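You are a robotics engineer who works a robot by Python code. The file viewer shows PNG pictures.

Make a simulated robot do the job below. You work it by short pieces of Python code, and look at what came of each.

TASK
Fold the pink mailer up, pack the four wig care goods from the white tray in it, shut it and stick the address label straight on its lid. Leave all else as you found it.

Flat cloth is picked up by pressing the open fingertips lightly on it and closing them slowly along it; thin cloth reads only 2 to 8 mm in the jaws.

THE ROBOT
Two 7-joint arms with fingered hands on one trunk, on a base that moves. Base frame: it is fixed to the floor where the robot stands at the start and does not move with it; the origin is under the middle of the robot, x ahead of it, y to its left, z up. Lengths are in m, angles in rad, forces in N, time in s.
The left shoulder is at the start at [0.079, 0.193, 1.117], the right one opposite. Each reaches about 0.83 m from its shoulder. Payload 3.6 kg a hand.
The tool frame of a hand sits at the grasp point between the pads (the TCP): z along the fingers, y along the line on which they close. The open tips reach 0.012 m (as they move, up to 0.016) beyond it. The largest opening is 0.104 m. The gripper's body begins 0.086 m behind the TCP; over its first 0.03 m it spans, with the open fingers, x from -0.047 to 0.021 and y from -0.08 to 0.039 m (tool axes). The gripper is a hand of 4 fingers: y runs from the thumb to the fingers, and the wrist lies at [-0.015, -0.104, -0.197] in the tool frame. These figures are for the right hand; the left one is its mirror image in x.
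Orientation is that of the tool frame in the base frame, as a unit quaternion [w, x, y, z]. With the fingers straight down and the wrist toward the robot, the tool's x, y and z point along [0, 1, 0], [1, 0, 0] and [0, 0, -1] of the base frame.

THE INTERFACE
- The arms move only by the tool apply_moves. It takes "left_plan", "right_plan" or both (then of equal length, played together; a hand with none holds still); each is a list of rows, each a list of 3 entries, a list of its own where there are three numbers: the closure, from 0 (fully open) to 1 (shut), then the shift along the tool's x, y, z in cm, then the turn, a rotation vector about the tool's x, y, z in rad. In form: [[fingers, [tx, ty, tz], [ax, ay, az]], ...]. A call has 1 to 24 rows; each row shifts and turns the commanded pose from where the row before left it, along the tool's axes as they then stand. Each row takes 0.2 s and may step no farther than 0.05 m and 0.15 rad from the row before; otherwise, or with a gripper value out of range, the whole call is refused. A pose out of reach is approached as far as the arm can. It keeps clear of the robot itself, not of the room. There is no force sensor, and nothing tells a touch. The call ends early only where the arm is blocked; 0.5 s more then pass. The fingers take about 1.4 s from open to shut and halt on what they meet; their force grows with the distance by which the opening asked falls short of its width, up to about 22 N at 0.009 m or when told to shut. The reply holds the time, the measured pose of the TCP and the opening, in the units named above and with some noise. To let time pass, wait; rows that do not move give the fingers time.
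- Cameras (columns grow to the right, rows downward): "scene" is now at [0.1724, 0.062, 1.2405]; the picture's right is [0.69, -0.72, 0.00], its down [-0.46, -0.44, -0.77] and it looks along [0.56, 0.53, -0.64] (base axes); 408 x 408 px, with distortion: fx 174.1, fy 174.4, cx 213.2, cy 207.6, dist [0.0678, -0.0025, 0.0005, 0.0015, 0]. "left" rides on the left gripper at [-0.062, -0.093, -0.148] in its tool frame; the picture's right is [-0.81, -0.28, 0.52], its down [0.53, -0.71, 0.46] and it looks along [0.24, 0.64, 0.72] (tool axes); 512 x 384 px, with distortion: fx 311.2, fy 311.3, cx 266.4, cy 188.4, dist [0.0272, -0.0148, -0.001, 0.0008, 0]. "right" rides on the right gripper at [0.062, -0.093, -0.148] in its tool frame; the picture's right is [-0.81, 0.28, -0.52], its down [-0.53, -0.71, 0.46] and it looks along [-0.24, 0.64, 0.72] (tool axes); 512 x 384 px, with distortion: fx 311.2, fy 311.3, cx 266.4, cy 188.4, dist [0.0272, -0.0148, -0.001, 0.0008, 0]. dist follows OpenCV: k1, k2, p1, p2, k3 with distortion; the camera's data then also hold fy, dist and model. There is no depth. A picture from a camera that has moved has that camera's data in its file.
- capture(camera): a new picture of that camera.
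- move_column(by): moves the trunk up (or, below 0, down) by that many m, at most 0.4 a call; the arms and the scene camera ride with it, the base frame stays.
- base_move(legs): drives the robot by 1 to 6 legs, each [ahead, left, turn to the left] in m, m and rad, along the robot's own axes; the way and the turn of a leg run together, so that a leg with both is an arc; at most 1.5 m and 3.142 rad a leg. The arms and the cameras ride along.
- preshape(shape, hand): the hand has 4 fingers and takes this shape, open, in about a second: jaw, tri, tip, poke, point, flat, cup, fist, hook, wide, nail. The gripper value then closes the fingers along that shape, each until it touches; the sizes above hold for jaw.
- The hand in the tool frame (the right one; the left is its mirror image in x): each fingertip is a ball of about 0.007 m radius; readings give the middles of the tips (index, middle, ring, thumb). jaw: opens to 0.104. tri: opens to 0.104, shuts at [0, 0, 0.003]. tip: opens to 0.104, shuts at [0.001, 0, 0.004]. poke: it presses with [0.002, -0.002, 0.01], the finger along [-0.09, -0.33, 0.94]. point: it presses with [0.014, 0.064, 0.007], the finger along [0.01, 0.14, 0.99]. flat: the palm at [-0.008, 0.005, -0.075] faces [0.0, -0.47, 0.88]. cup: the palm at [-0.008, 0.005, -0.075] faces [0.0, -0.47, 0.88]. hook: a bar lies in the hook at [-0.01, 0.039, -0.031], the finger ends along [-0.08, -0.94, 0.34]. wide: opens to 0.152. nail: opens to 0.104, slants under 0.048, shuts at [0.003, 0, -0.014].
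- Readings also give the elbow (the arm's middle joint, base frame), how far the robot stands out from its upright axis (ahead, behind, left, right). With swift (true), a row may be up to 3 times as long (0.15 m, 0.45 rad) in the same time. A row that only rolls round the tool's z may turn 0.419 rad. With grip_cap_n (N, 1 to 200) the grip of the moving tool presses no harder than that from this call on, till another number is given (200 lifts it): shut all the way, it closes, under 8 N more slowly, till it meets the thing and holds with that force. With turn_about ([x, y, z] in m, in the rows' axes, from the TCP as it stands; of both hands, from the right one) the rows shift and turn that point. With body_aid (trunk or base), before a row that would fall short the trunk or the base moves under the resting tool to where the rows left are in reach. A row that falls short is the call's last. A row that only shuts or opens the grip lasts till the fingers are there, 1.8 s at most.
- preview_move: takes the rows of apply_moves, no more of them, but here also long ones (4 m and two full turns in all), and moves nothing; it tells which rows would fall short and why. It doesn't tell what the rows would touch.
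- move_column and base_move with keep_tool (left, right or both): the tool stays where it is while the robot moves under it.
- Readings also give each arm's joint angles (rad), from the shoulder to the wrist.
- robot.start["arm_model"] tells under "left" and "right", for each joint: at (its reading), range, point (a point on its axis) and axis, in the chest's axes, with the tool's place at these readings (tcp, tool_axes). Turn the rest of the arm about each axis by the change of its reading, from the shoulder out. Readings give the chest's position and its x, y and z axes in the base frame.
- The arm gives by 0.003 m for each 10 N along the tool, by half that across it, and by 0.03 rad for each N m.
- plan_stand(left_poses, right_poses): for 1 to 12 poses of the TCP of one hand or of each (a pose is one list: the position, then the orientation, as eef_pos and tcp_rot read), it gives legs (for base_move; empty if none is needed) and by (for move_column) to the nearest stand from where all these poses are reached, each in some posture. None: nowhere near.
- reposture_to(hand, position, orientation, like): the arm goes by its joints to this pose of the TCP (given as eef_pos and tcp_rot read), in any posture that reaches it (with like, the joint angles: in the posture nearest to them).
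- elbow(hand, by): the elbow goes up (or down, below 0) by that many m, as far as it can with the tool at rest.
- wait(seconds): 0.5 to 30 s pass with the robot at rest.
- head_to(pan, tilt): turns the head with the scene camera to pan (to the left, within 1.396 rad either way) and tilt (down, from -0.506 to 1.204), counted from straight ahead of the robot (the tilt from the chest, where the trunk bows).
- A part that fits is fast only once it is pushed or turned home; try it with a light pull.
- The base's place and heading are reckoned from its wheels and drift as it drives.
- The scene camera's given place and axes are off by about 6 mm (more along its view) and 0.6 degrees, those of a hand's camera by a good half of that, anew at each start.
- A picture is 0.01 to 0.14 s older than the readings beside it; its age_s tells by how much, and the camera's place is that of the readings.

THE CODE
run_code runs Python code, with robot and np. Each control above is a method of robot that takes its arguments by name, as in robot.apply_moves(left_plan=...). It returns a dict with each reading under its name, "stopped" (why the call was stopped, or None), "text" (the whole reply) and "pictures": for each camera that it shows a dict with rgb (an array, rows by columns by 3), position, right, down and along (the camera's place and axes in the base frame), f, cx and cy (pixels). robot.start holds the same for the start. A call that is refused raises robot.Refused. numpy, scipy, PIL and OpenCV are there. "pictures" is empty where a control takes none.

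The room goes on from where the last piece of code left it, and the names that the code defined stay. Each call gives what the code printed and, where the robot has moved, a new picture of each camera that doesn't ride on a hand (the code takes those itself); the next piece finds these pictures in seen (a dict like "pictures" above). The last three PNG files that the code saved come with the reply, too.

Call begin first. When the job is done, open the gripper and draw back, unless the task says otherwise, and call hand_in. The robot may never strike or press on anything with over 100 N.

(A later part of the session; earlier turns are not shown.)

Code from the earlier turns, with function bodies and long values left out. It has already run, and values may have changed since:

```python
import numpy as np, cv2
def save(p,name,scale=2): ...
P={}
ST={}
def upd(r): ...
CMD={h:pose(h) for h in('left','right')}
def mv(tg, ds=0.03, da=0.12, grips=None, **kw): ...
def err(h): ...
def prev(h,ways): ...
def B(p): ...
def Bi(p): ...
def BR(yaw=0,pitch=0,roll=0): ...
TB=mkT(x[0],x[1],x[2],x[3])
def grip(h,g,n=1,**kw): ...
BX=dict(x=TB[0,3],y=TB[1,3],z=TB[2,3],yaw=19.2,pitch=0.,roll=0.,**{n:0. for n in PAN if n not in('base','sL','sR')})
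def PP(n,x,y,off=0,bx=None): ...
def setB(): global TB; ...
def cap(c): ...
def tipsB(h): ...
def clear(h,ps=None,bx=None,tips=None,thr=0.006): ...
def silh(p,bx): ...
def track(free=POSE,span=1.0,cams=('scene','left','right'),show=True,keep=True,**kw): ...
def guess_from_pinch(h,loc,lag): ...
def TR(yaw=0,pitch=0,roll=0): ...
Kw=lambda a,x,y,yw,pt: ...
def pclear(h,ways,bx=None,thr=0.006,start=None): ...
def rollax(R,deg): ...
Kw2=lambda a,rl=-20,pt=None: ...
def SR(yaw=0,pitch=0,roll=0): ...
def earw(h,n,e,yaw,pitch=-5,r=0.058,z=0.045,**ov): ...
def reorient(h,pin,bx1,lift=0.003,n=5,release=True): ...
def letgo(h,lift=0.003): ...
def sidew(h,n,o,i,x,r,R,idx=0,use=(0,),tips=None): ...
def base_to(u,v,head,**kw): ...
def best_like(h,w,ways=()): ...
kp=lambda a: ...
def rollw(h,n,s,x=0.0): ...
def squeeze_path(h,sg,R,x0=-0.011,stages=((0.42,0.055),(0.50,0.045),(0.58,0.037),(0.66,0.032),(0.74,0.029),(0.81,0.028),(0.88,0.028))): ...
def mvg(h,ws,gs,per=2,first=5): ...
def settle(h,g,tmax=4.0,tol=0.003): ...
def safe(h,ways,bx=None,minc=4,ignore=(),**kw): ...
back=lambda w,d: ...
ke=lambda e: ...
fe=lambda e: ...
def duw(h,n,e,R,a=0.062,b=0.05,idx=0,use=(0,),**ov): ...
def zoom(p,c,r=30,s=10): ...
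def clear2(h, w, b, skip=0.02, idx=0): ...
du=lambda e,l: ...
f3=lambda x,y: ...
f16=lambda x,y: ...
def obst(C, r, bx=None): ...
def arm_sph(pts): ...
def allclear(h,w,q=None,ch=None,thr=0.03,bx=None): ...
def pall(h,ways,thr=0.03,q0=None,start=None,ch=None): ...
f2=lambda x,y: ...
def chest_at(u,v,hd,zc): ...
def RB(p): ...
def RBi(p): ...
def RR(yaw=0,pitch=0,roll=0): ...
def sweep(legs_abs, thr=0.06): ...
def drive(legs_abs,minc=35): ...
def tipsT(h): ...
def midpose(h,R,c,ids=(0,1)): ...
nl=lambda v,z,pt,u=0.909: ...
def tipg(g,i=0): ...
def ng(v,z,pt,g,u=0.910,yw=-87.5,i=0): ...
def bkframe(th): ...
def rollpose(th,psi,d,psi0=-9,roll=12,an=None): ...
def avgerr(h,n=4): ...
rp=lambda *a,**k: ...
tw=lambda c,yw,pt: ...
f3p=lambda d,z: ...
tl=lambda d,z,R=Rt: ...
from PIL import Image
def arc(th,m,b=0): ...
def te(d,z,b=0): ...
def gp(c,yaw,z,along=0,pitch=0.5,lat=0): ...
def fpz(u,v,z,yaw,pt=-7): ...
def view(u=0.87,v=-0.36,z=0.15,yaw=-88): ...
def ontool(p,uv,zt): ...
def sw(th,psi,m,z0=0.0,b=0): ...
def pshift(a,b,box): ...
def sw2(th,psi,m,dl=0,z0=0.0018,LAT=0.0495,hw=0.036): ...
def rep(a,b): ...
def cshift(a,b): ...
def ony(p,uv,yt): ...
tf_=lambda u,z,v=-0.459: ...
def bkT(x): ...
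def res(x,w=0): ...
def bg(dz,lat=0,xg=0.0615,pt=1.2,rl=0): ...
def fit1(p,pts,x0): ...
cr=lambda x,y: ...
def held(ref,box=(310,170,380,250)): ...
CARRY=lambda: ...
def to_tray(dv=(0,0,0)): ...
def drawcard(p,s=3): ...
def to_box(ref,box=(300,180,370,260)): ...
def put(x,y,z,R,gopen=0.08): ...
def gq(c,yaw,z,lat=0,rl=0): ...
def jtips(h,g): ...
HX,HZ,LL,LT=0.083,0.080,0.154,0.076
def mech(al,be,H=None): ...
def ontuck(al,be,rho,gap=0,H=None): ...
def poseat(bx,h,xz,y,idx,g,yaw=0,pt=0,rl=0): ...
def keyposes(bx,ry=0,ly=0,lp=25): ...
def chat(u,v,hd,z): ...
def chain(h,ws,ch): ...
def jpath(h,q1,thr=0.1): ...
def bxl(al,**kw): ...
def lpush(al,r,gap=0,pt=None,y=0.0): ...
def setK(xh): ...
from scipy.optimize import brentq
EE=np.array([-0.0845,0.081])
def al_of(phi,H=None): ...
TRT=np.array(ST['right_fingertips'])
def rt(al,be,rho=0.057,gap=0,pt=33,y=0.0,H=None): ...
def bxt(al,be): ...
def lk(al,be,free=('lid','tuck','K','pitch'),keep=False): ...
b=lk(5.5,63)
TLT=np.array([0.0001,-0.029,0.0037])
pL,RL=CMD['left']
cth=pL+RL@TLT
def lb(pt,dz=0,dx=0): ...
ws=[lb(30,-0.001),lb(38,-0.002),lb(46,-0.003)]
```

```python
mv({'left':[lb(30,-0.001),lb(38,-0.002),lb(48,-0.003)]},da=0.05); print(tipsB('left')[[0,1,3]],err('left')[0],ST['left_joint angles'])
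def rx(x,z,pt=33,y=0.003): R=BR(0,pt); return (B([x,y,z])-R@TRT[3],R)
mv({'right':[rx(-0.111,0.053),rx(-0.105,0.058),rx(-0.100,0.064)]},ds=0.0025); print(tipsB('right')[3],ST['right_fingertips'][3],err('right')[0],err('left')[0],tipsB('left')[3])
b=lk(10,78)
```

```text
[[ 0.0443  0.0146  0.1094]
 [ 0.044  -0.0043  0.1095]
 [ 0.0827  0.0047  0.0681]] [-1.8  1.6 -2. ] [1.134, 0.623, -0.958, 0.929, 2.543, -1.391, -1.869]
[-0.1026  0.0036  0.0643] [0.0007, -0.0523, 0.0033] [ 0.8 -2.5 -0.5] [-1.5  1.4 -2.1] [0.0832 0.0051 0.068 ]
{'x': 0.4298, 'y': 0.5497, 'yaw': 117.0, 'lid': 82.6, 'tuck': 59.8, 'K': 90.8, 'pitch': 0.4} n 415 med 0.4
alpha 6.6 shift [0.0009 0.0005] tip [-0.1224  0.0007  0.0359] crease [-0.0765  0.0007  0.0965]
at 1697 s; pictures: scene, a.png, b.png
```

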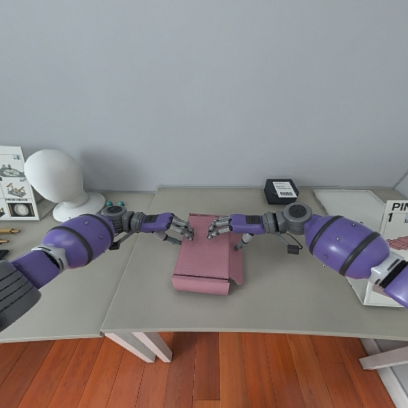

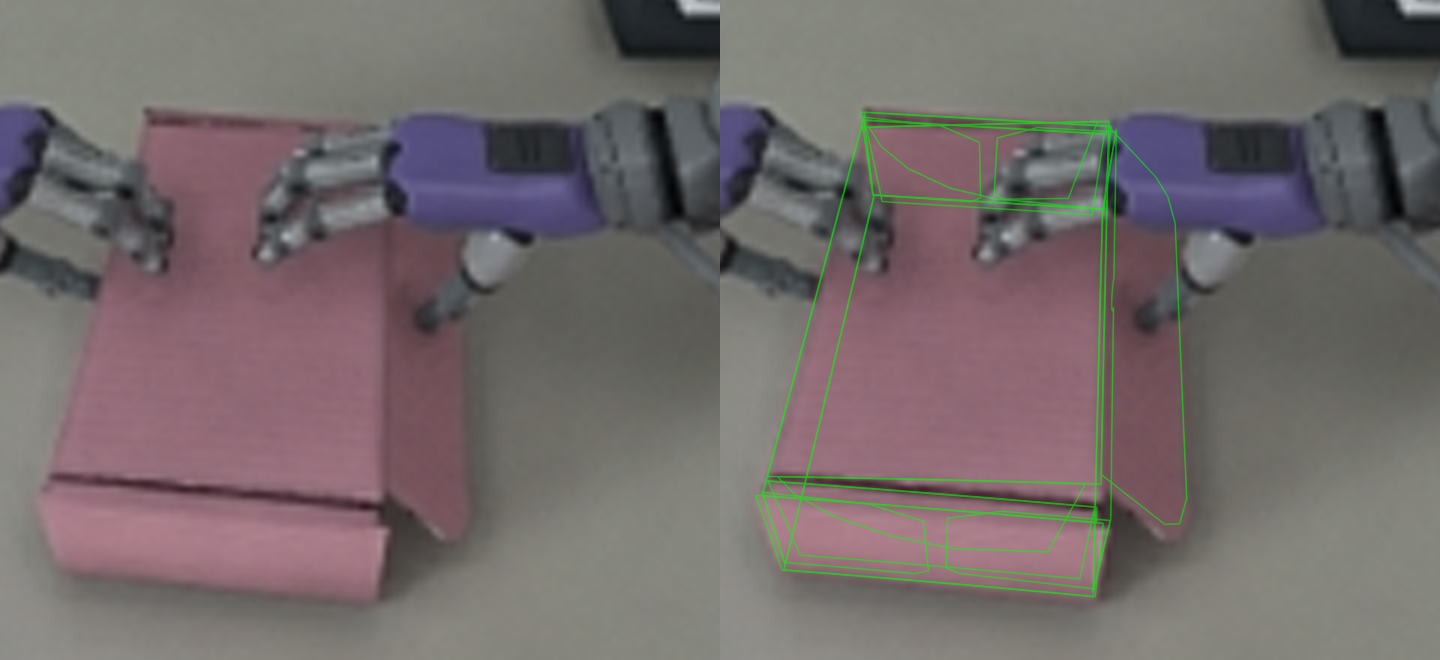

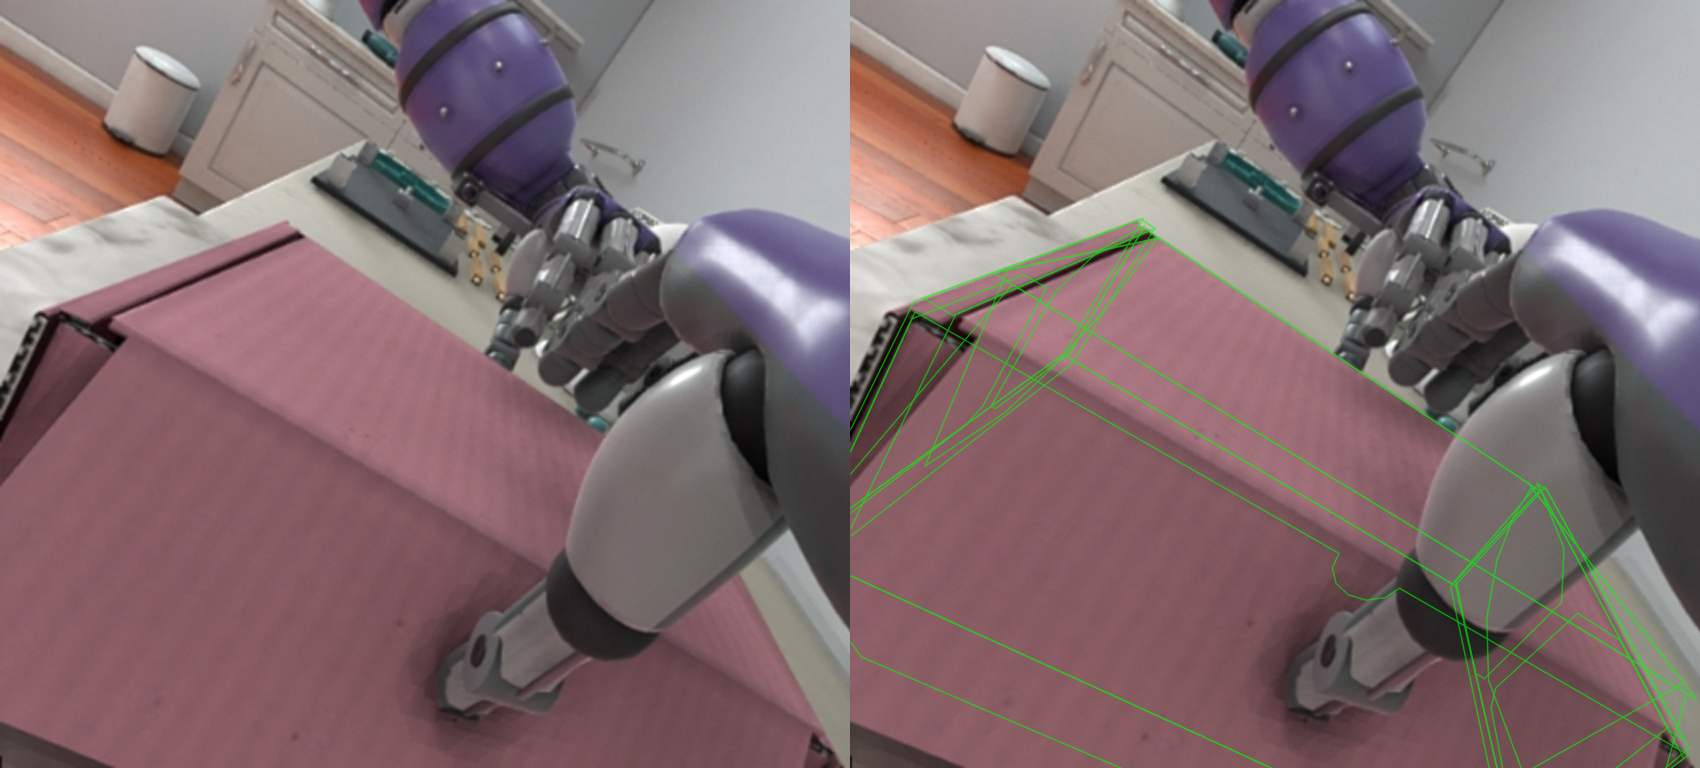

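```python
mv({'right':[rx(-0.112,0.066),rx(-0.125,0.078),rx(-0.133,0.10),rx(-0.135,0.135),rx(-0.17,0.15)]},ds=0.006)
upd(robot.wait(seconds=0.8)); BX['K']=89
for c in('scene','left','right'): P[c[0]]=cap(c)
save(P['s'],'a.png',3); save(P['r'],'b.png'); save(P['l'],'c.png'); print(tipsB('left')[[0,1,3]])
```

```text
[[ 0.0422  0.0155  0.1099]
 [ 0.0419 -0.0034  0.11  ]
 [ 0.0802  0.0063  0.0702]]
at 1703 s; pictures: scene, a.png, b.png, c.png
```

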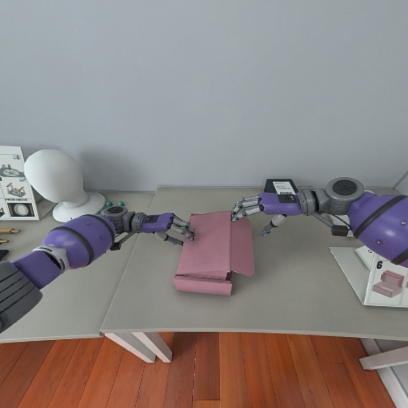

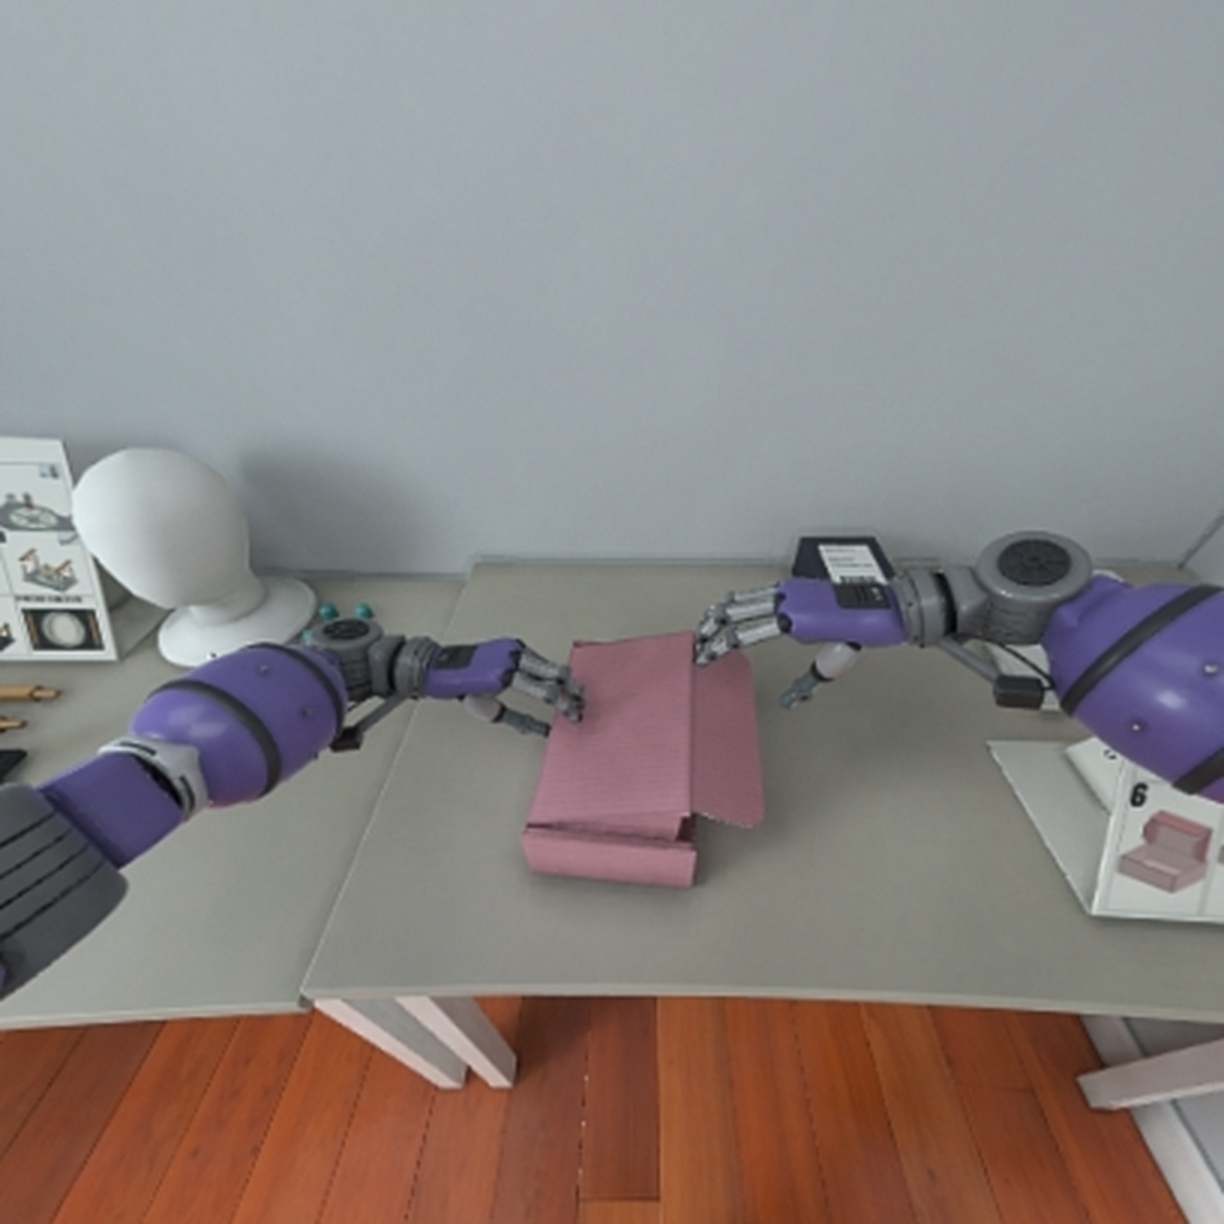

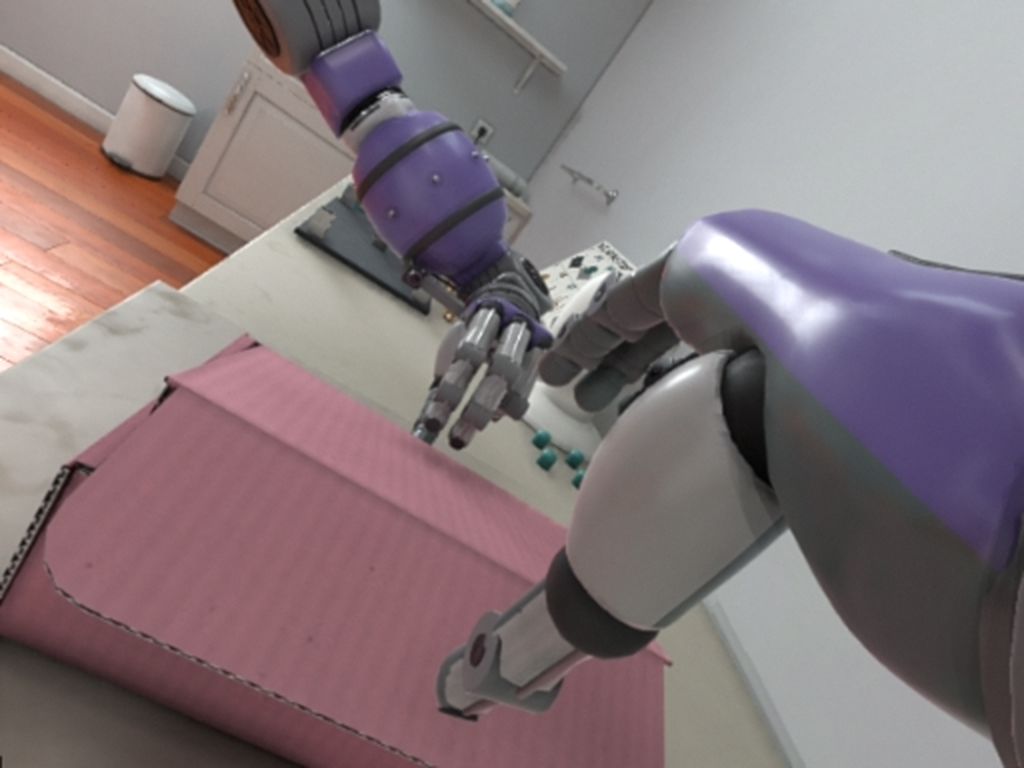

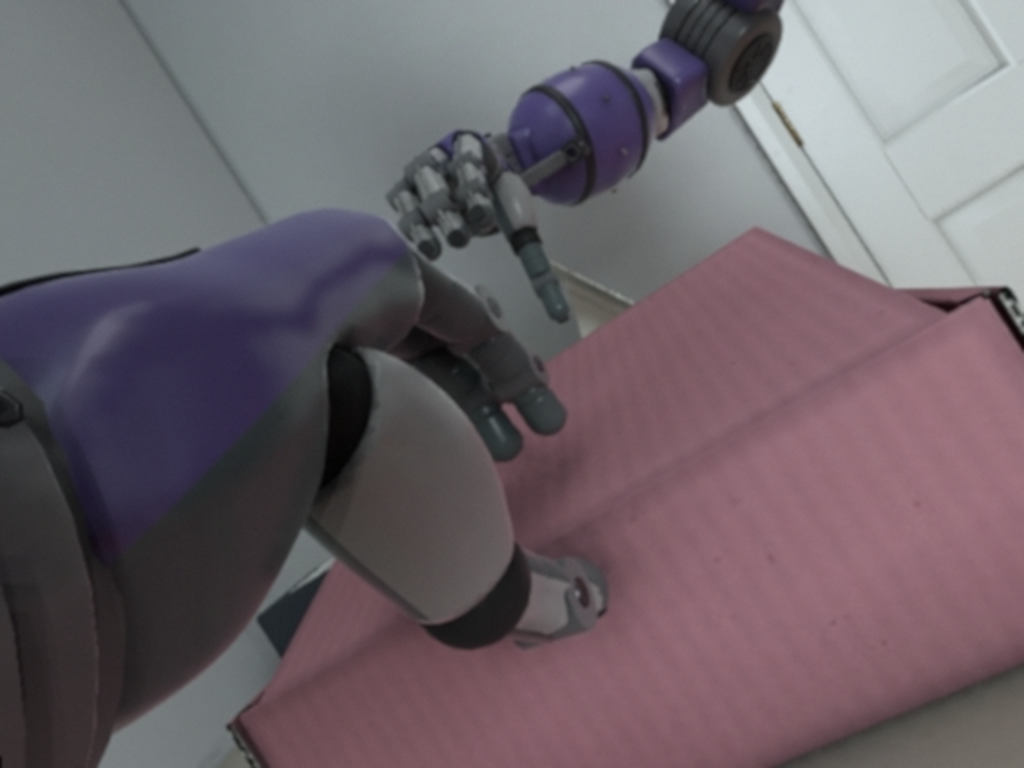

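```python
BX['x'],BX['y']=B([-0.003,0,0])[:2]; setB()
b=lk(14,42); b=lk(180-b['K']-b['lid'],b['tuck'],free=('lid','tuck','K'),keep=True)
```

```text
{'x': 0.4303, 'y': 0.5438, 'yaw': 117.2, 'lid': 71.4, 'tuck': 38.0, 'K': 92.6, 'pitch': 0.7} n 505 med 0.33
alpha 16.0 shift [-0.0016  0.0028] tip [-0.1464  0.0027  0.0944] crease [-0.0756  0.0027  0.1221]
{'x': 0.4299, 'y': 0.5445, 'yaw': 117.1, 'lid': 70.9, 'tuck': 37.5, 'K': 92.7} n 504 med 0.4
alpha 16.4 shift [-0.0008  0.0028] tip [-0.147   0.0029  0.0949] crease [-0.0761  0.0029  0.1222]
at 1704 s; pictures: scene, a.png, b.png
```

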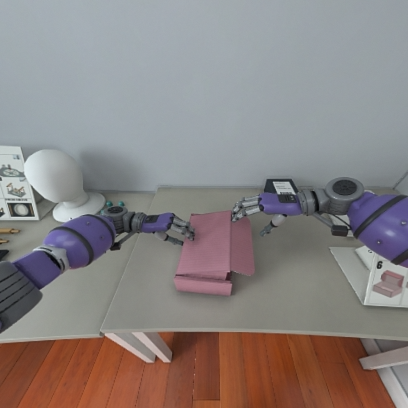

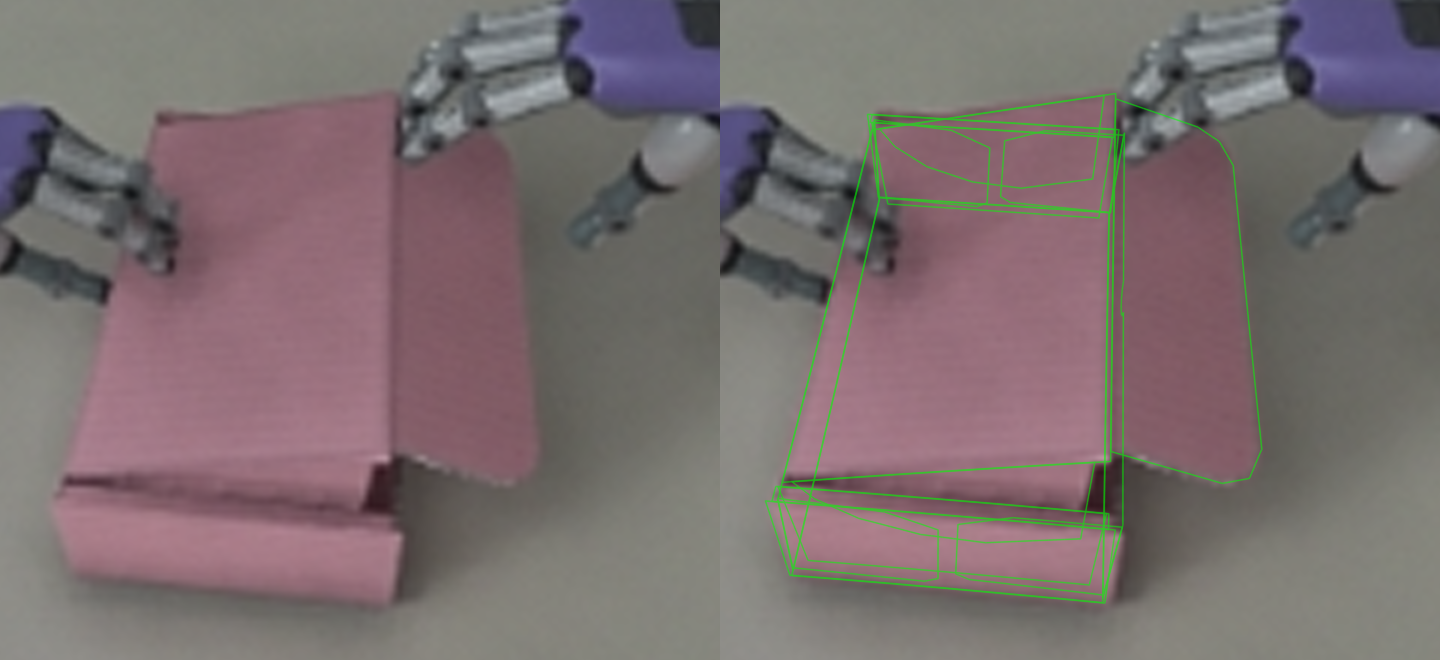

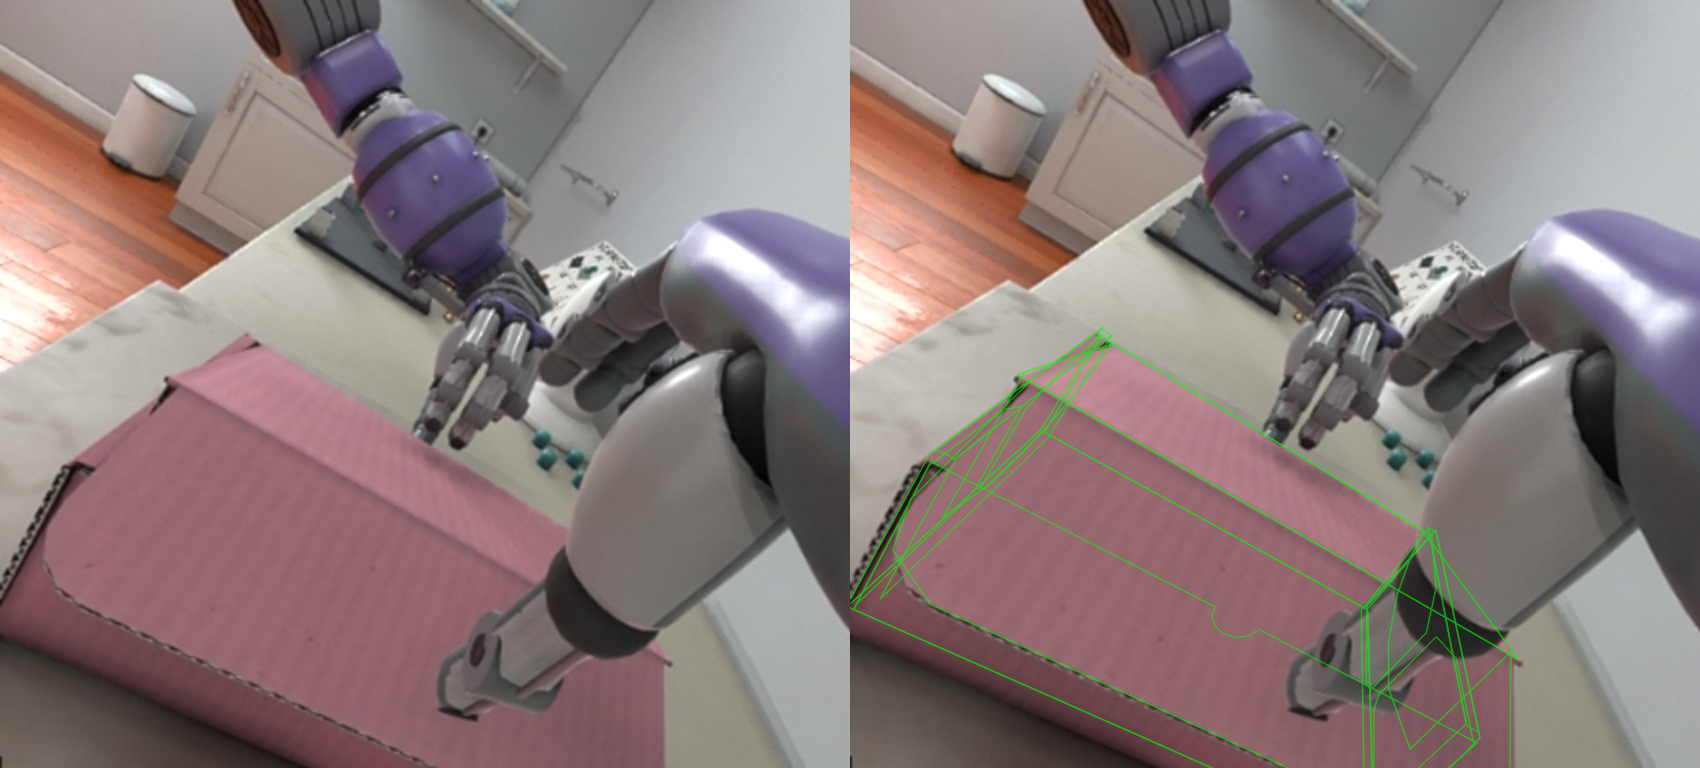

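```python
print(tipsB('left')[[0,1,3]],np.round(Bi(PP('tuck',0.39,0,-0.0015)),4))
def rx(x,z,pt=37,y=0.0): R=BR(0,pt); return (B([x,y,z])-R@TRT[3],R)
ws=[rx(-0.178,0.13),rx(-0.172,0.094),rx(-0.158,0.094)]
print(pclear('right',ws,thr=0.015),pall('right',ws,0.06),prev('right',ws+[rx(-0.085,0.086)])[:50])
mv({'right':ws},ds=0.012); print(tipsB('right')[3],err('right')[0]); upd(robot.wait(seconds=0.5)); p1=cap('right')
mv({'right':[rx(-0.141,0.094)]},ds=0.0025); print(tipsB('right')[3],ST['right_fingertips'][3],err('right')[0],tipsB('left')[3])
b=lk(21,54)
Image.fromarray(np.hstack([zoom(p1,(232,335),45,8),zoom(P['r'],(232,335),45,8)])).save('c.png')
```

```text
[[ 0.0459  0.0127  0.1099]
 [ 0.0457 -0.0062  0.11  ]
 [ 0.084   0.0036  0.0702]] [-0.1467  0.      0.0963]
{'tuck': ('th', 4, 2)} ({'box': ('th', 4, 2)}, 0.49, array([ 1.15,  0.76, -0.98,  1.39,  2.35, -1.04, -1.54])) every row is in reach
right fingertips at the last
[-0.1574  0.0015  0.0942] [-0.7 -0.2  0. ]
[-0.1413  0.0005  0.0931] [-0.0005, -0.053, 0.0023] [-1.1 -0.1 -1.6] [0.084  0.0035 0.0702]
{'x': 0.4303, 'y': 0.5438, 'yaw': 117.2, 'lid': 68.6, 'tuck': 38.3, 'K': 91.9, 'pitch': 0.7} n 399 med 0.34
alpha 19.5 shift [-0.0008 -0.0001] tip [-0.1429 -0.0004  0.1079] crease [-0.0707 -0.0003  0.1314]
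at 1708 s; pictures: scene, a.png, b.png, c.png
```

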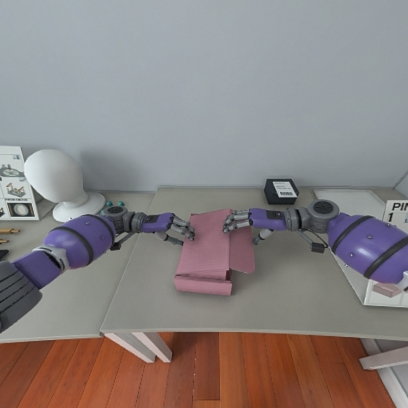

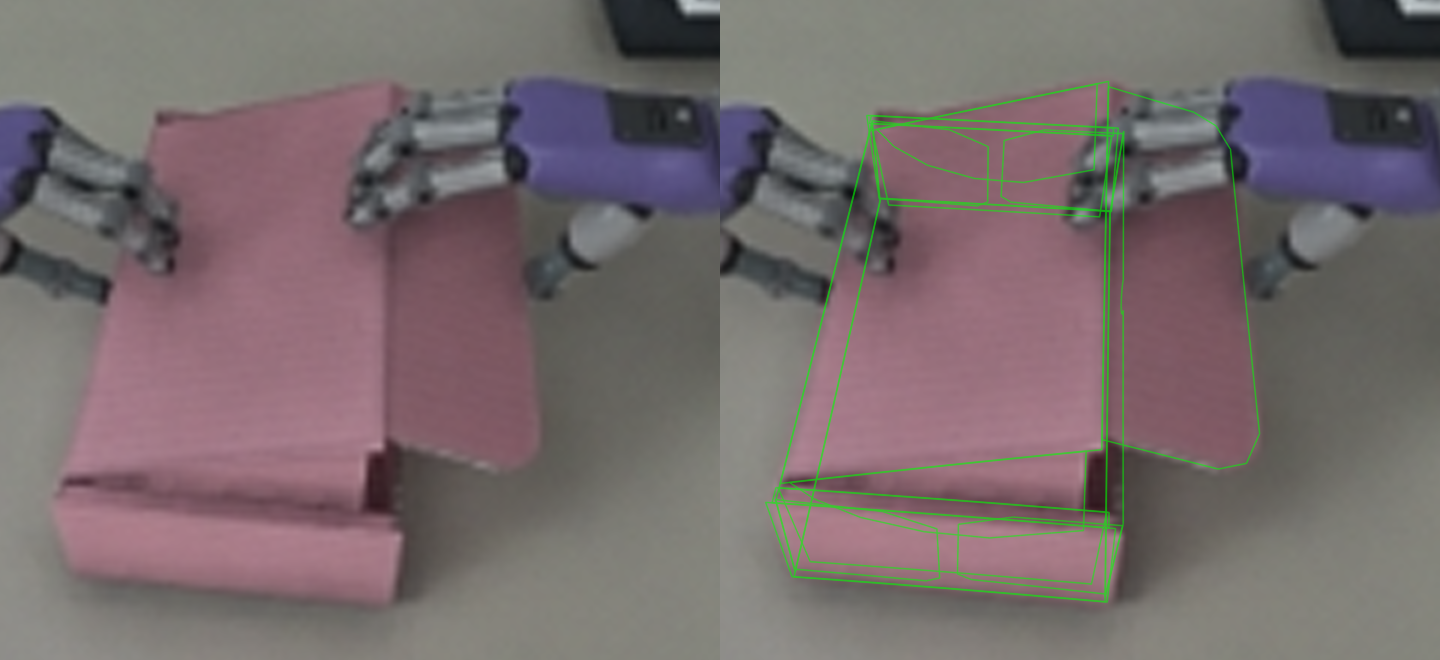

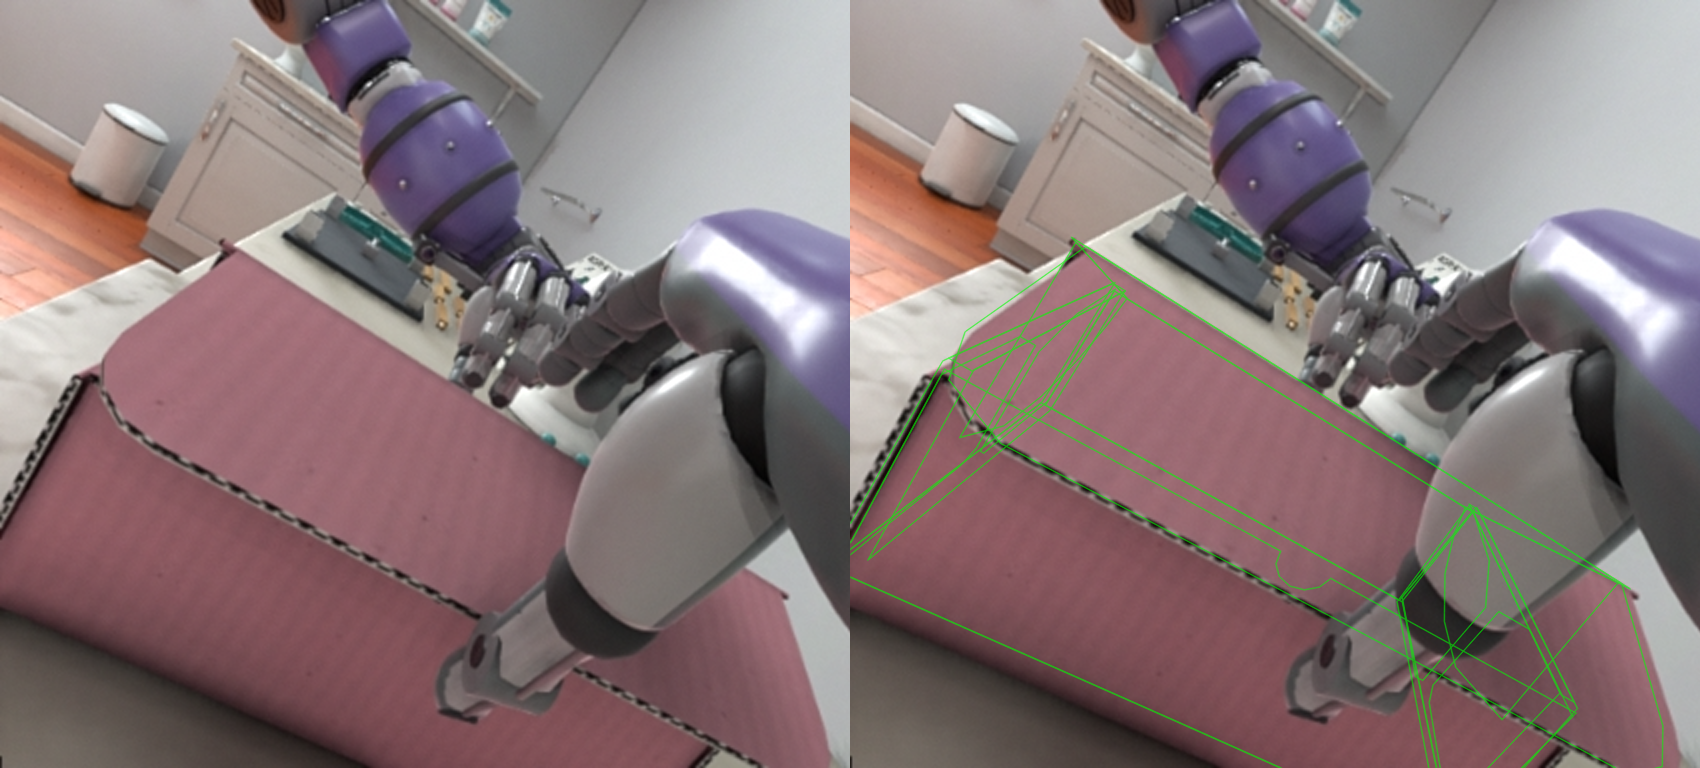

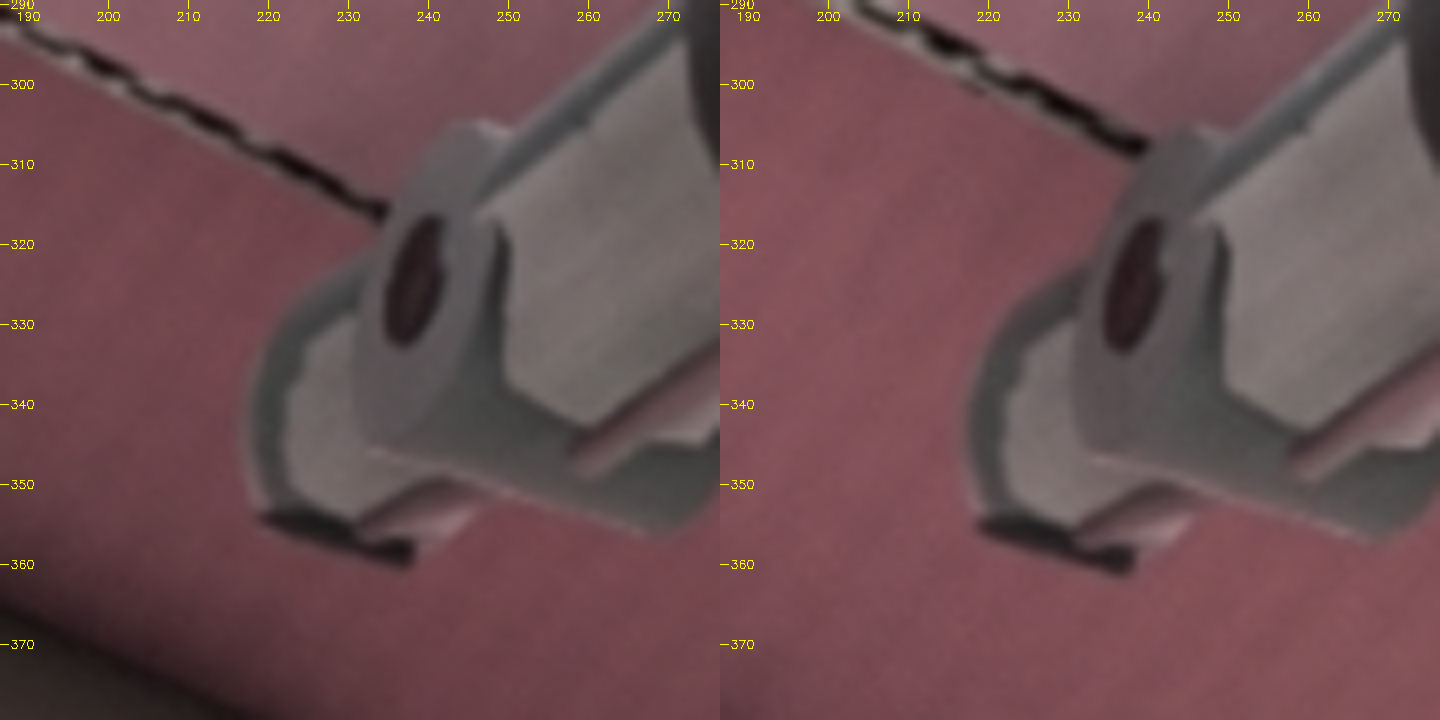

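```python
mv({'right':[rx(-0.16,0.094),rx(-0.185,0.10),rx(-0.26,0.115,28)]},ds=0.008)
mv({'left':[lb(46,0,0.015)]},ds=0.005); grip('left',0.0,n=2); upd(robot.wait(seconds=0.8)); TL0=np.array(ST['left_fingertips']); print(TL0)
def lx(x,z,pt,y=0.0): R=BR(180,pt); return (B([x,y,z])-R@TL0[3],R)
def rf(x,z,pt,y=0.0): R=BR(0,pt); return (B([x,y,z])-R@TRT[1],R)
wl=[lx(0.105,0.056,44),lx(0.088,0.056,44)]; wr=[rf(-0.178,0.125,8),rf(-0.170,0.092,2)]
print(pclear('left',wl,thr=0.015),prev('left',wl+[lx(0.088,0.056,15)])[:50],clear('left',wl[1],bxt(34,100),thr=0.02),pall('left',wl,0.05))
print(pclear('right',wr,thr=0.015),pall('right',wr,0.07),prev('right',wr+[rf(-0.085,0.09,12)])[:50],clear('right',rf(-0.085,0.090,12),bxt(33,103),thr=0.02))
```

```text
[[-0.0094  0.0571  0.0032]
 [ 0.0084  0.0593  0.0041]
 [ 0.0253 -0.0074 -0.0562]
 [-0.0008 -0.0589  0.0016]]
{'K': ('th', 5, 1), 'lid': ('th', 15, 1)} every row is in reach
left fingertips at the last  {'K': ('th', 5), 'lid': ('f1', 0)} ({'box': ('th', 5, 1)}, 0.43, array([ 1.11,  0.62, -0.9 ,  1.07,  2.42, -1.29, -1.76]))
{} ({'card': ('fore', 33, 0), 'box': ('f2', 16, 1)}, 0.65, array([ 1.38,  0.93, -1.21,  1.56,  1.85, -1.1 , -1.13])) every row is in reach
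right fingertips at the last {'F': ('f0', 3), 'tuck': ('f2', -4)}
at 1720 s; pictures: scene
```

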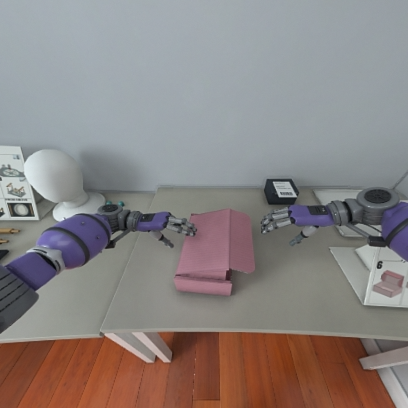

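```python
import inspect
print(BX)
print(tipsB('left')); print(tipsB('right'))
```

```text
{'x': np.float64(0.42986029371395695), 'y': np.float64(0.544483893546033), 'z': 0.8025, 'yaw': np.float64(117.12188731001963), 'pitch': 0, 'roll': 0.0, 'F': np.float64(86.88386400177532), 'K': np.float64(92.67229546219667), 'lid': np.float64(70.93188131679238), 'tuck': np.float64(37.458168236092), 'feL': 90, 'keL': 90, 'duL': 90, 'oL': 90, 'iL': 180, 'feR': 90, 'keR': 90, 'duR': 90, 'oR': 90, 'iR': 180}
[[ 0.0399  0.0117  0.1323]
 [ 0.0378 -0.0061  0.1331]
 [ 0.1276 -0.0226  0.1265]
 [ 0.1214  0.0041  0.0496]]
[[-0.169   0.0053  0.1625]
 [-0.1681 -0.0114  0.1622]
 [-0.169  -0.0285  0.1662]
 [-0.2614 -0.0015  0.1147]]
at 1720 s; pictures: none, as the robot has not moved
```

```python
for h,w in (('left',wl),('right',wr)):
    print(h,pclear(h,w,None,thr=0.012), prev(h,w)[:80])
b=lk(16,38)
```

```text
left {'K': ('th', 5, 1)} every row is in reach
left fingertips at the last pose, as now bent (base frame)
right {} every row is in reach
right fingertips at the last pose, as now bent (base frame
{'x': 0.4298, 'y': 0.5424, 'yaw': 117.4, 'lid': 68.9, 'tuck': 38.2, 'K': 90.1, 'pitch': -0.7} n 537 med 0.28
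alpha 21.0 shift [-0.0018  0.001 ] tip [-0.1434  0.0003  0.1103] crease [-0.071   0.0007  0.1336]
at 1723 s; pictures: scene, a.png, b.png
```

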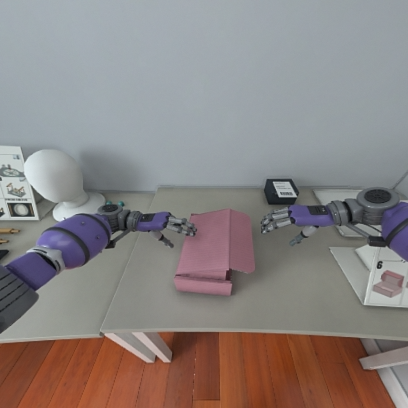

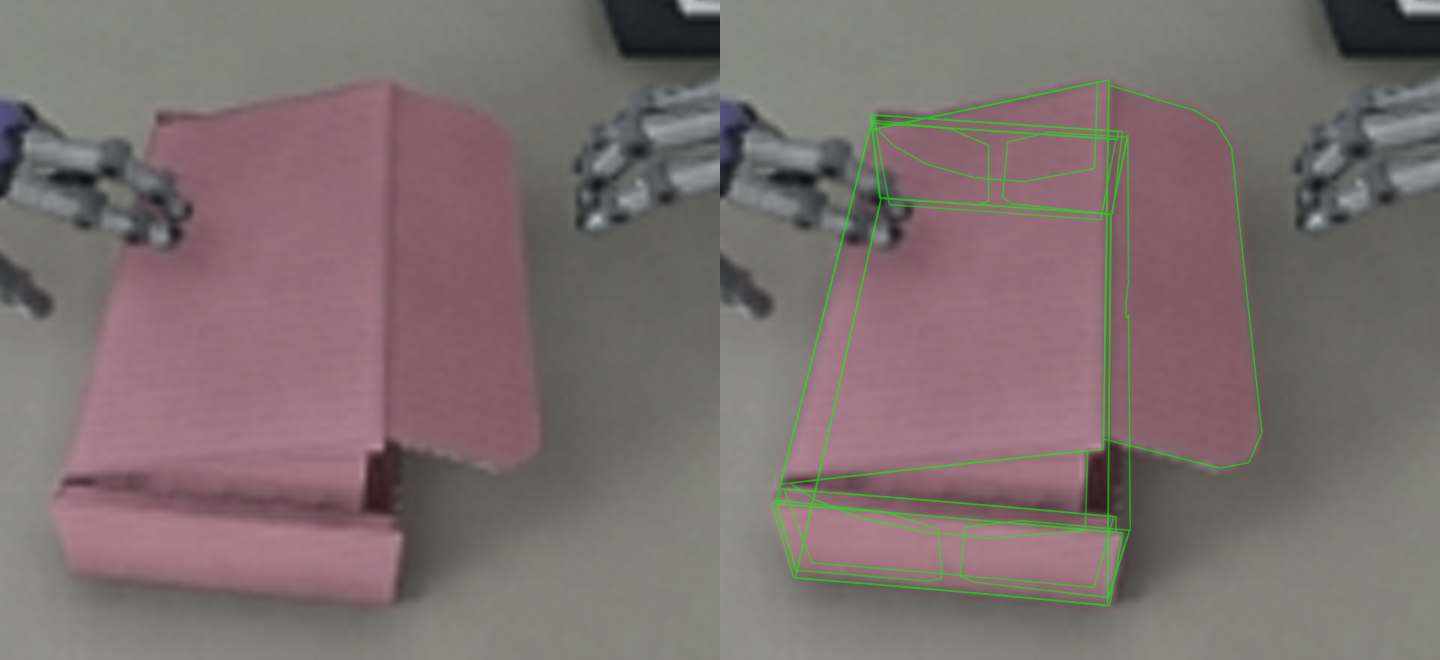

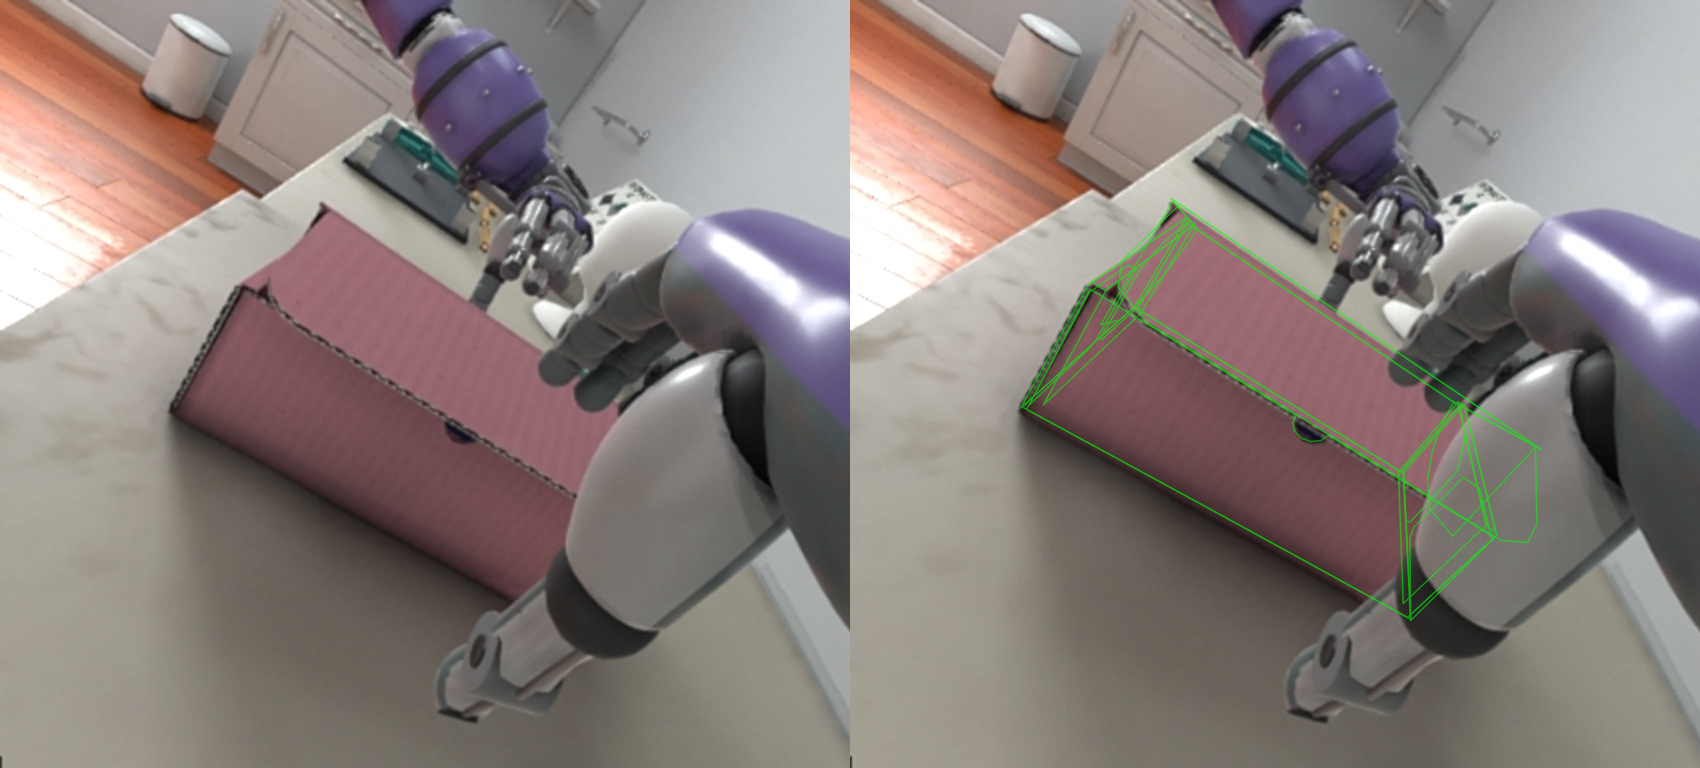

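```python
safe('left',[lx(0.105,0.056,46),lx(0.088,0.056,46)],ignore=('card',),minc=2)
safe('right',[rf(-0.178,0.125,8)],ignore=('card',))
b=lk(20,38)
print(tipsB('left')); print(tipsB('right'))
```

```text
{'x': 0.4303, 'y': 0.5426, 'yaw': 117.3, 'lid': 68.8, 'tuck': 39.7, 'K': 89.5, 'pitch': -1.5} n 522 med 0.33
alpha 21.7 shift [-0.0019  0.0005] tip [-0.1432 -0.      0.1088] crease [-0.0716  0.0002  0.1342]
[[ 0.0054  0.0089  0.1375]
 [ 0.0033 -0.0089  0.1383]
 [ 0.093  -0.0254  0.1317]
 [ 0.0868  0.0014  0.0548]]
[[-0.1787  0.0173  0.1242]
 [-0.1779  0.0006  0.1236]
 [-0.1773 -0.0165  0.1275]
 [-0.2818  0.0105  0.111 ]]
at 1728 s; pictures: scene, a.png, b.png
```

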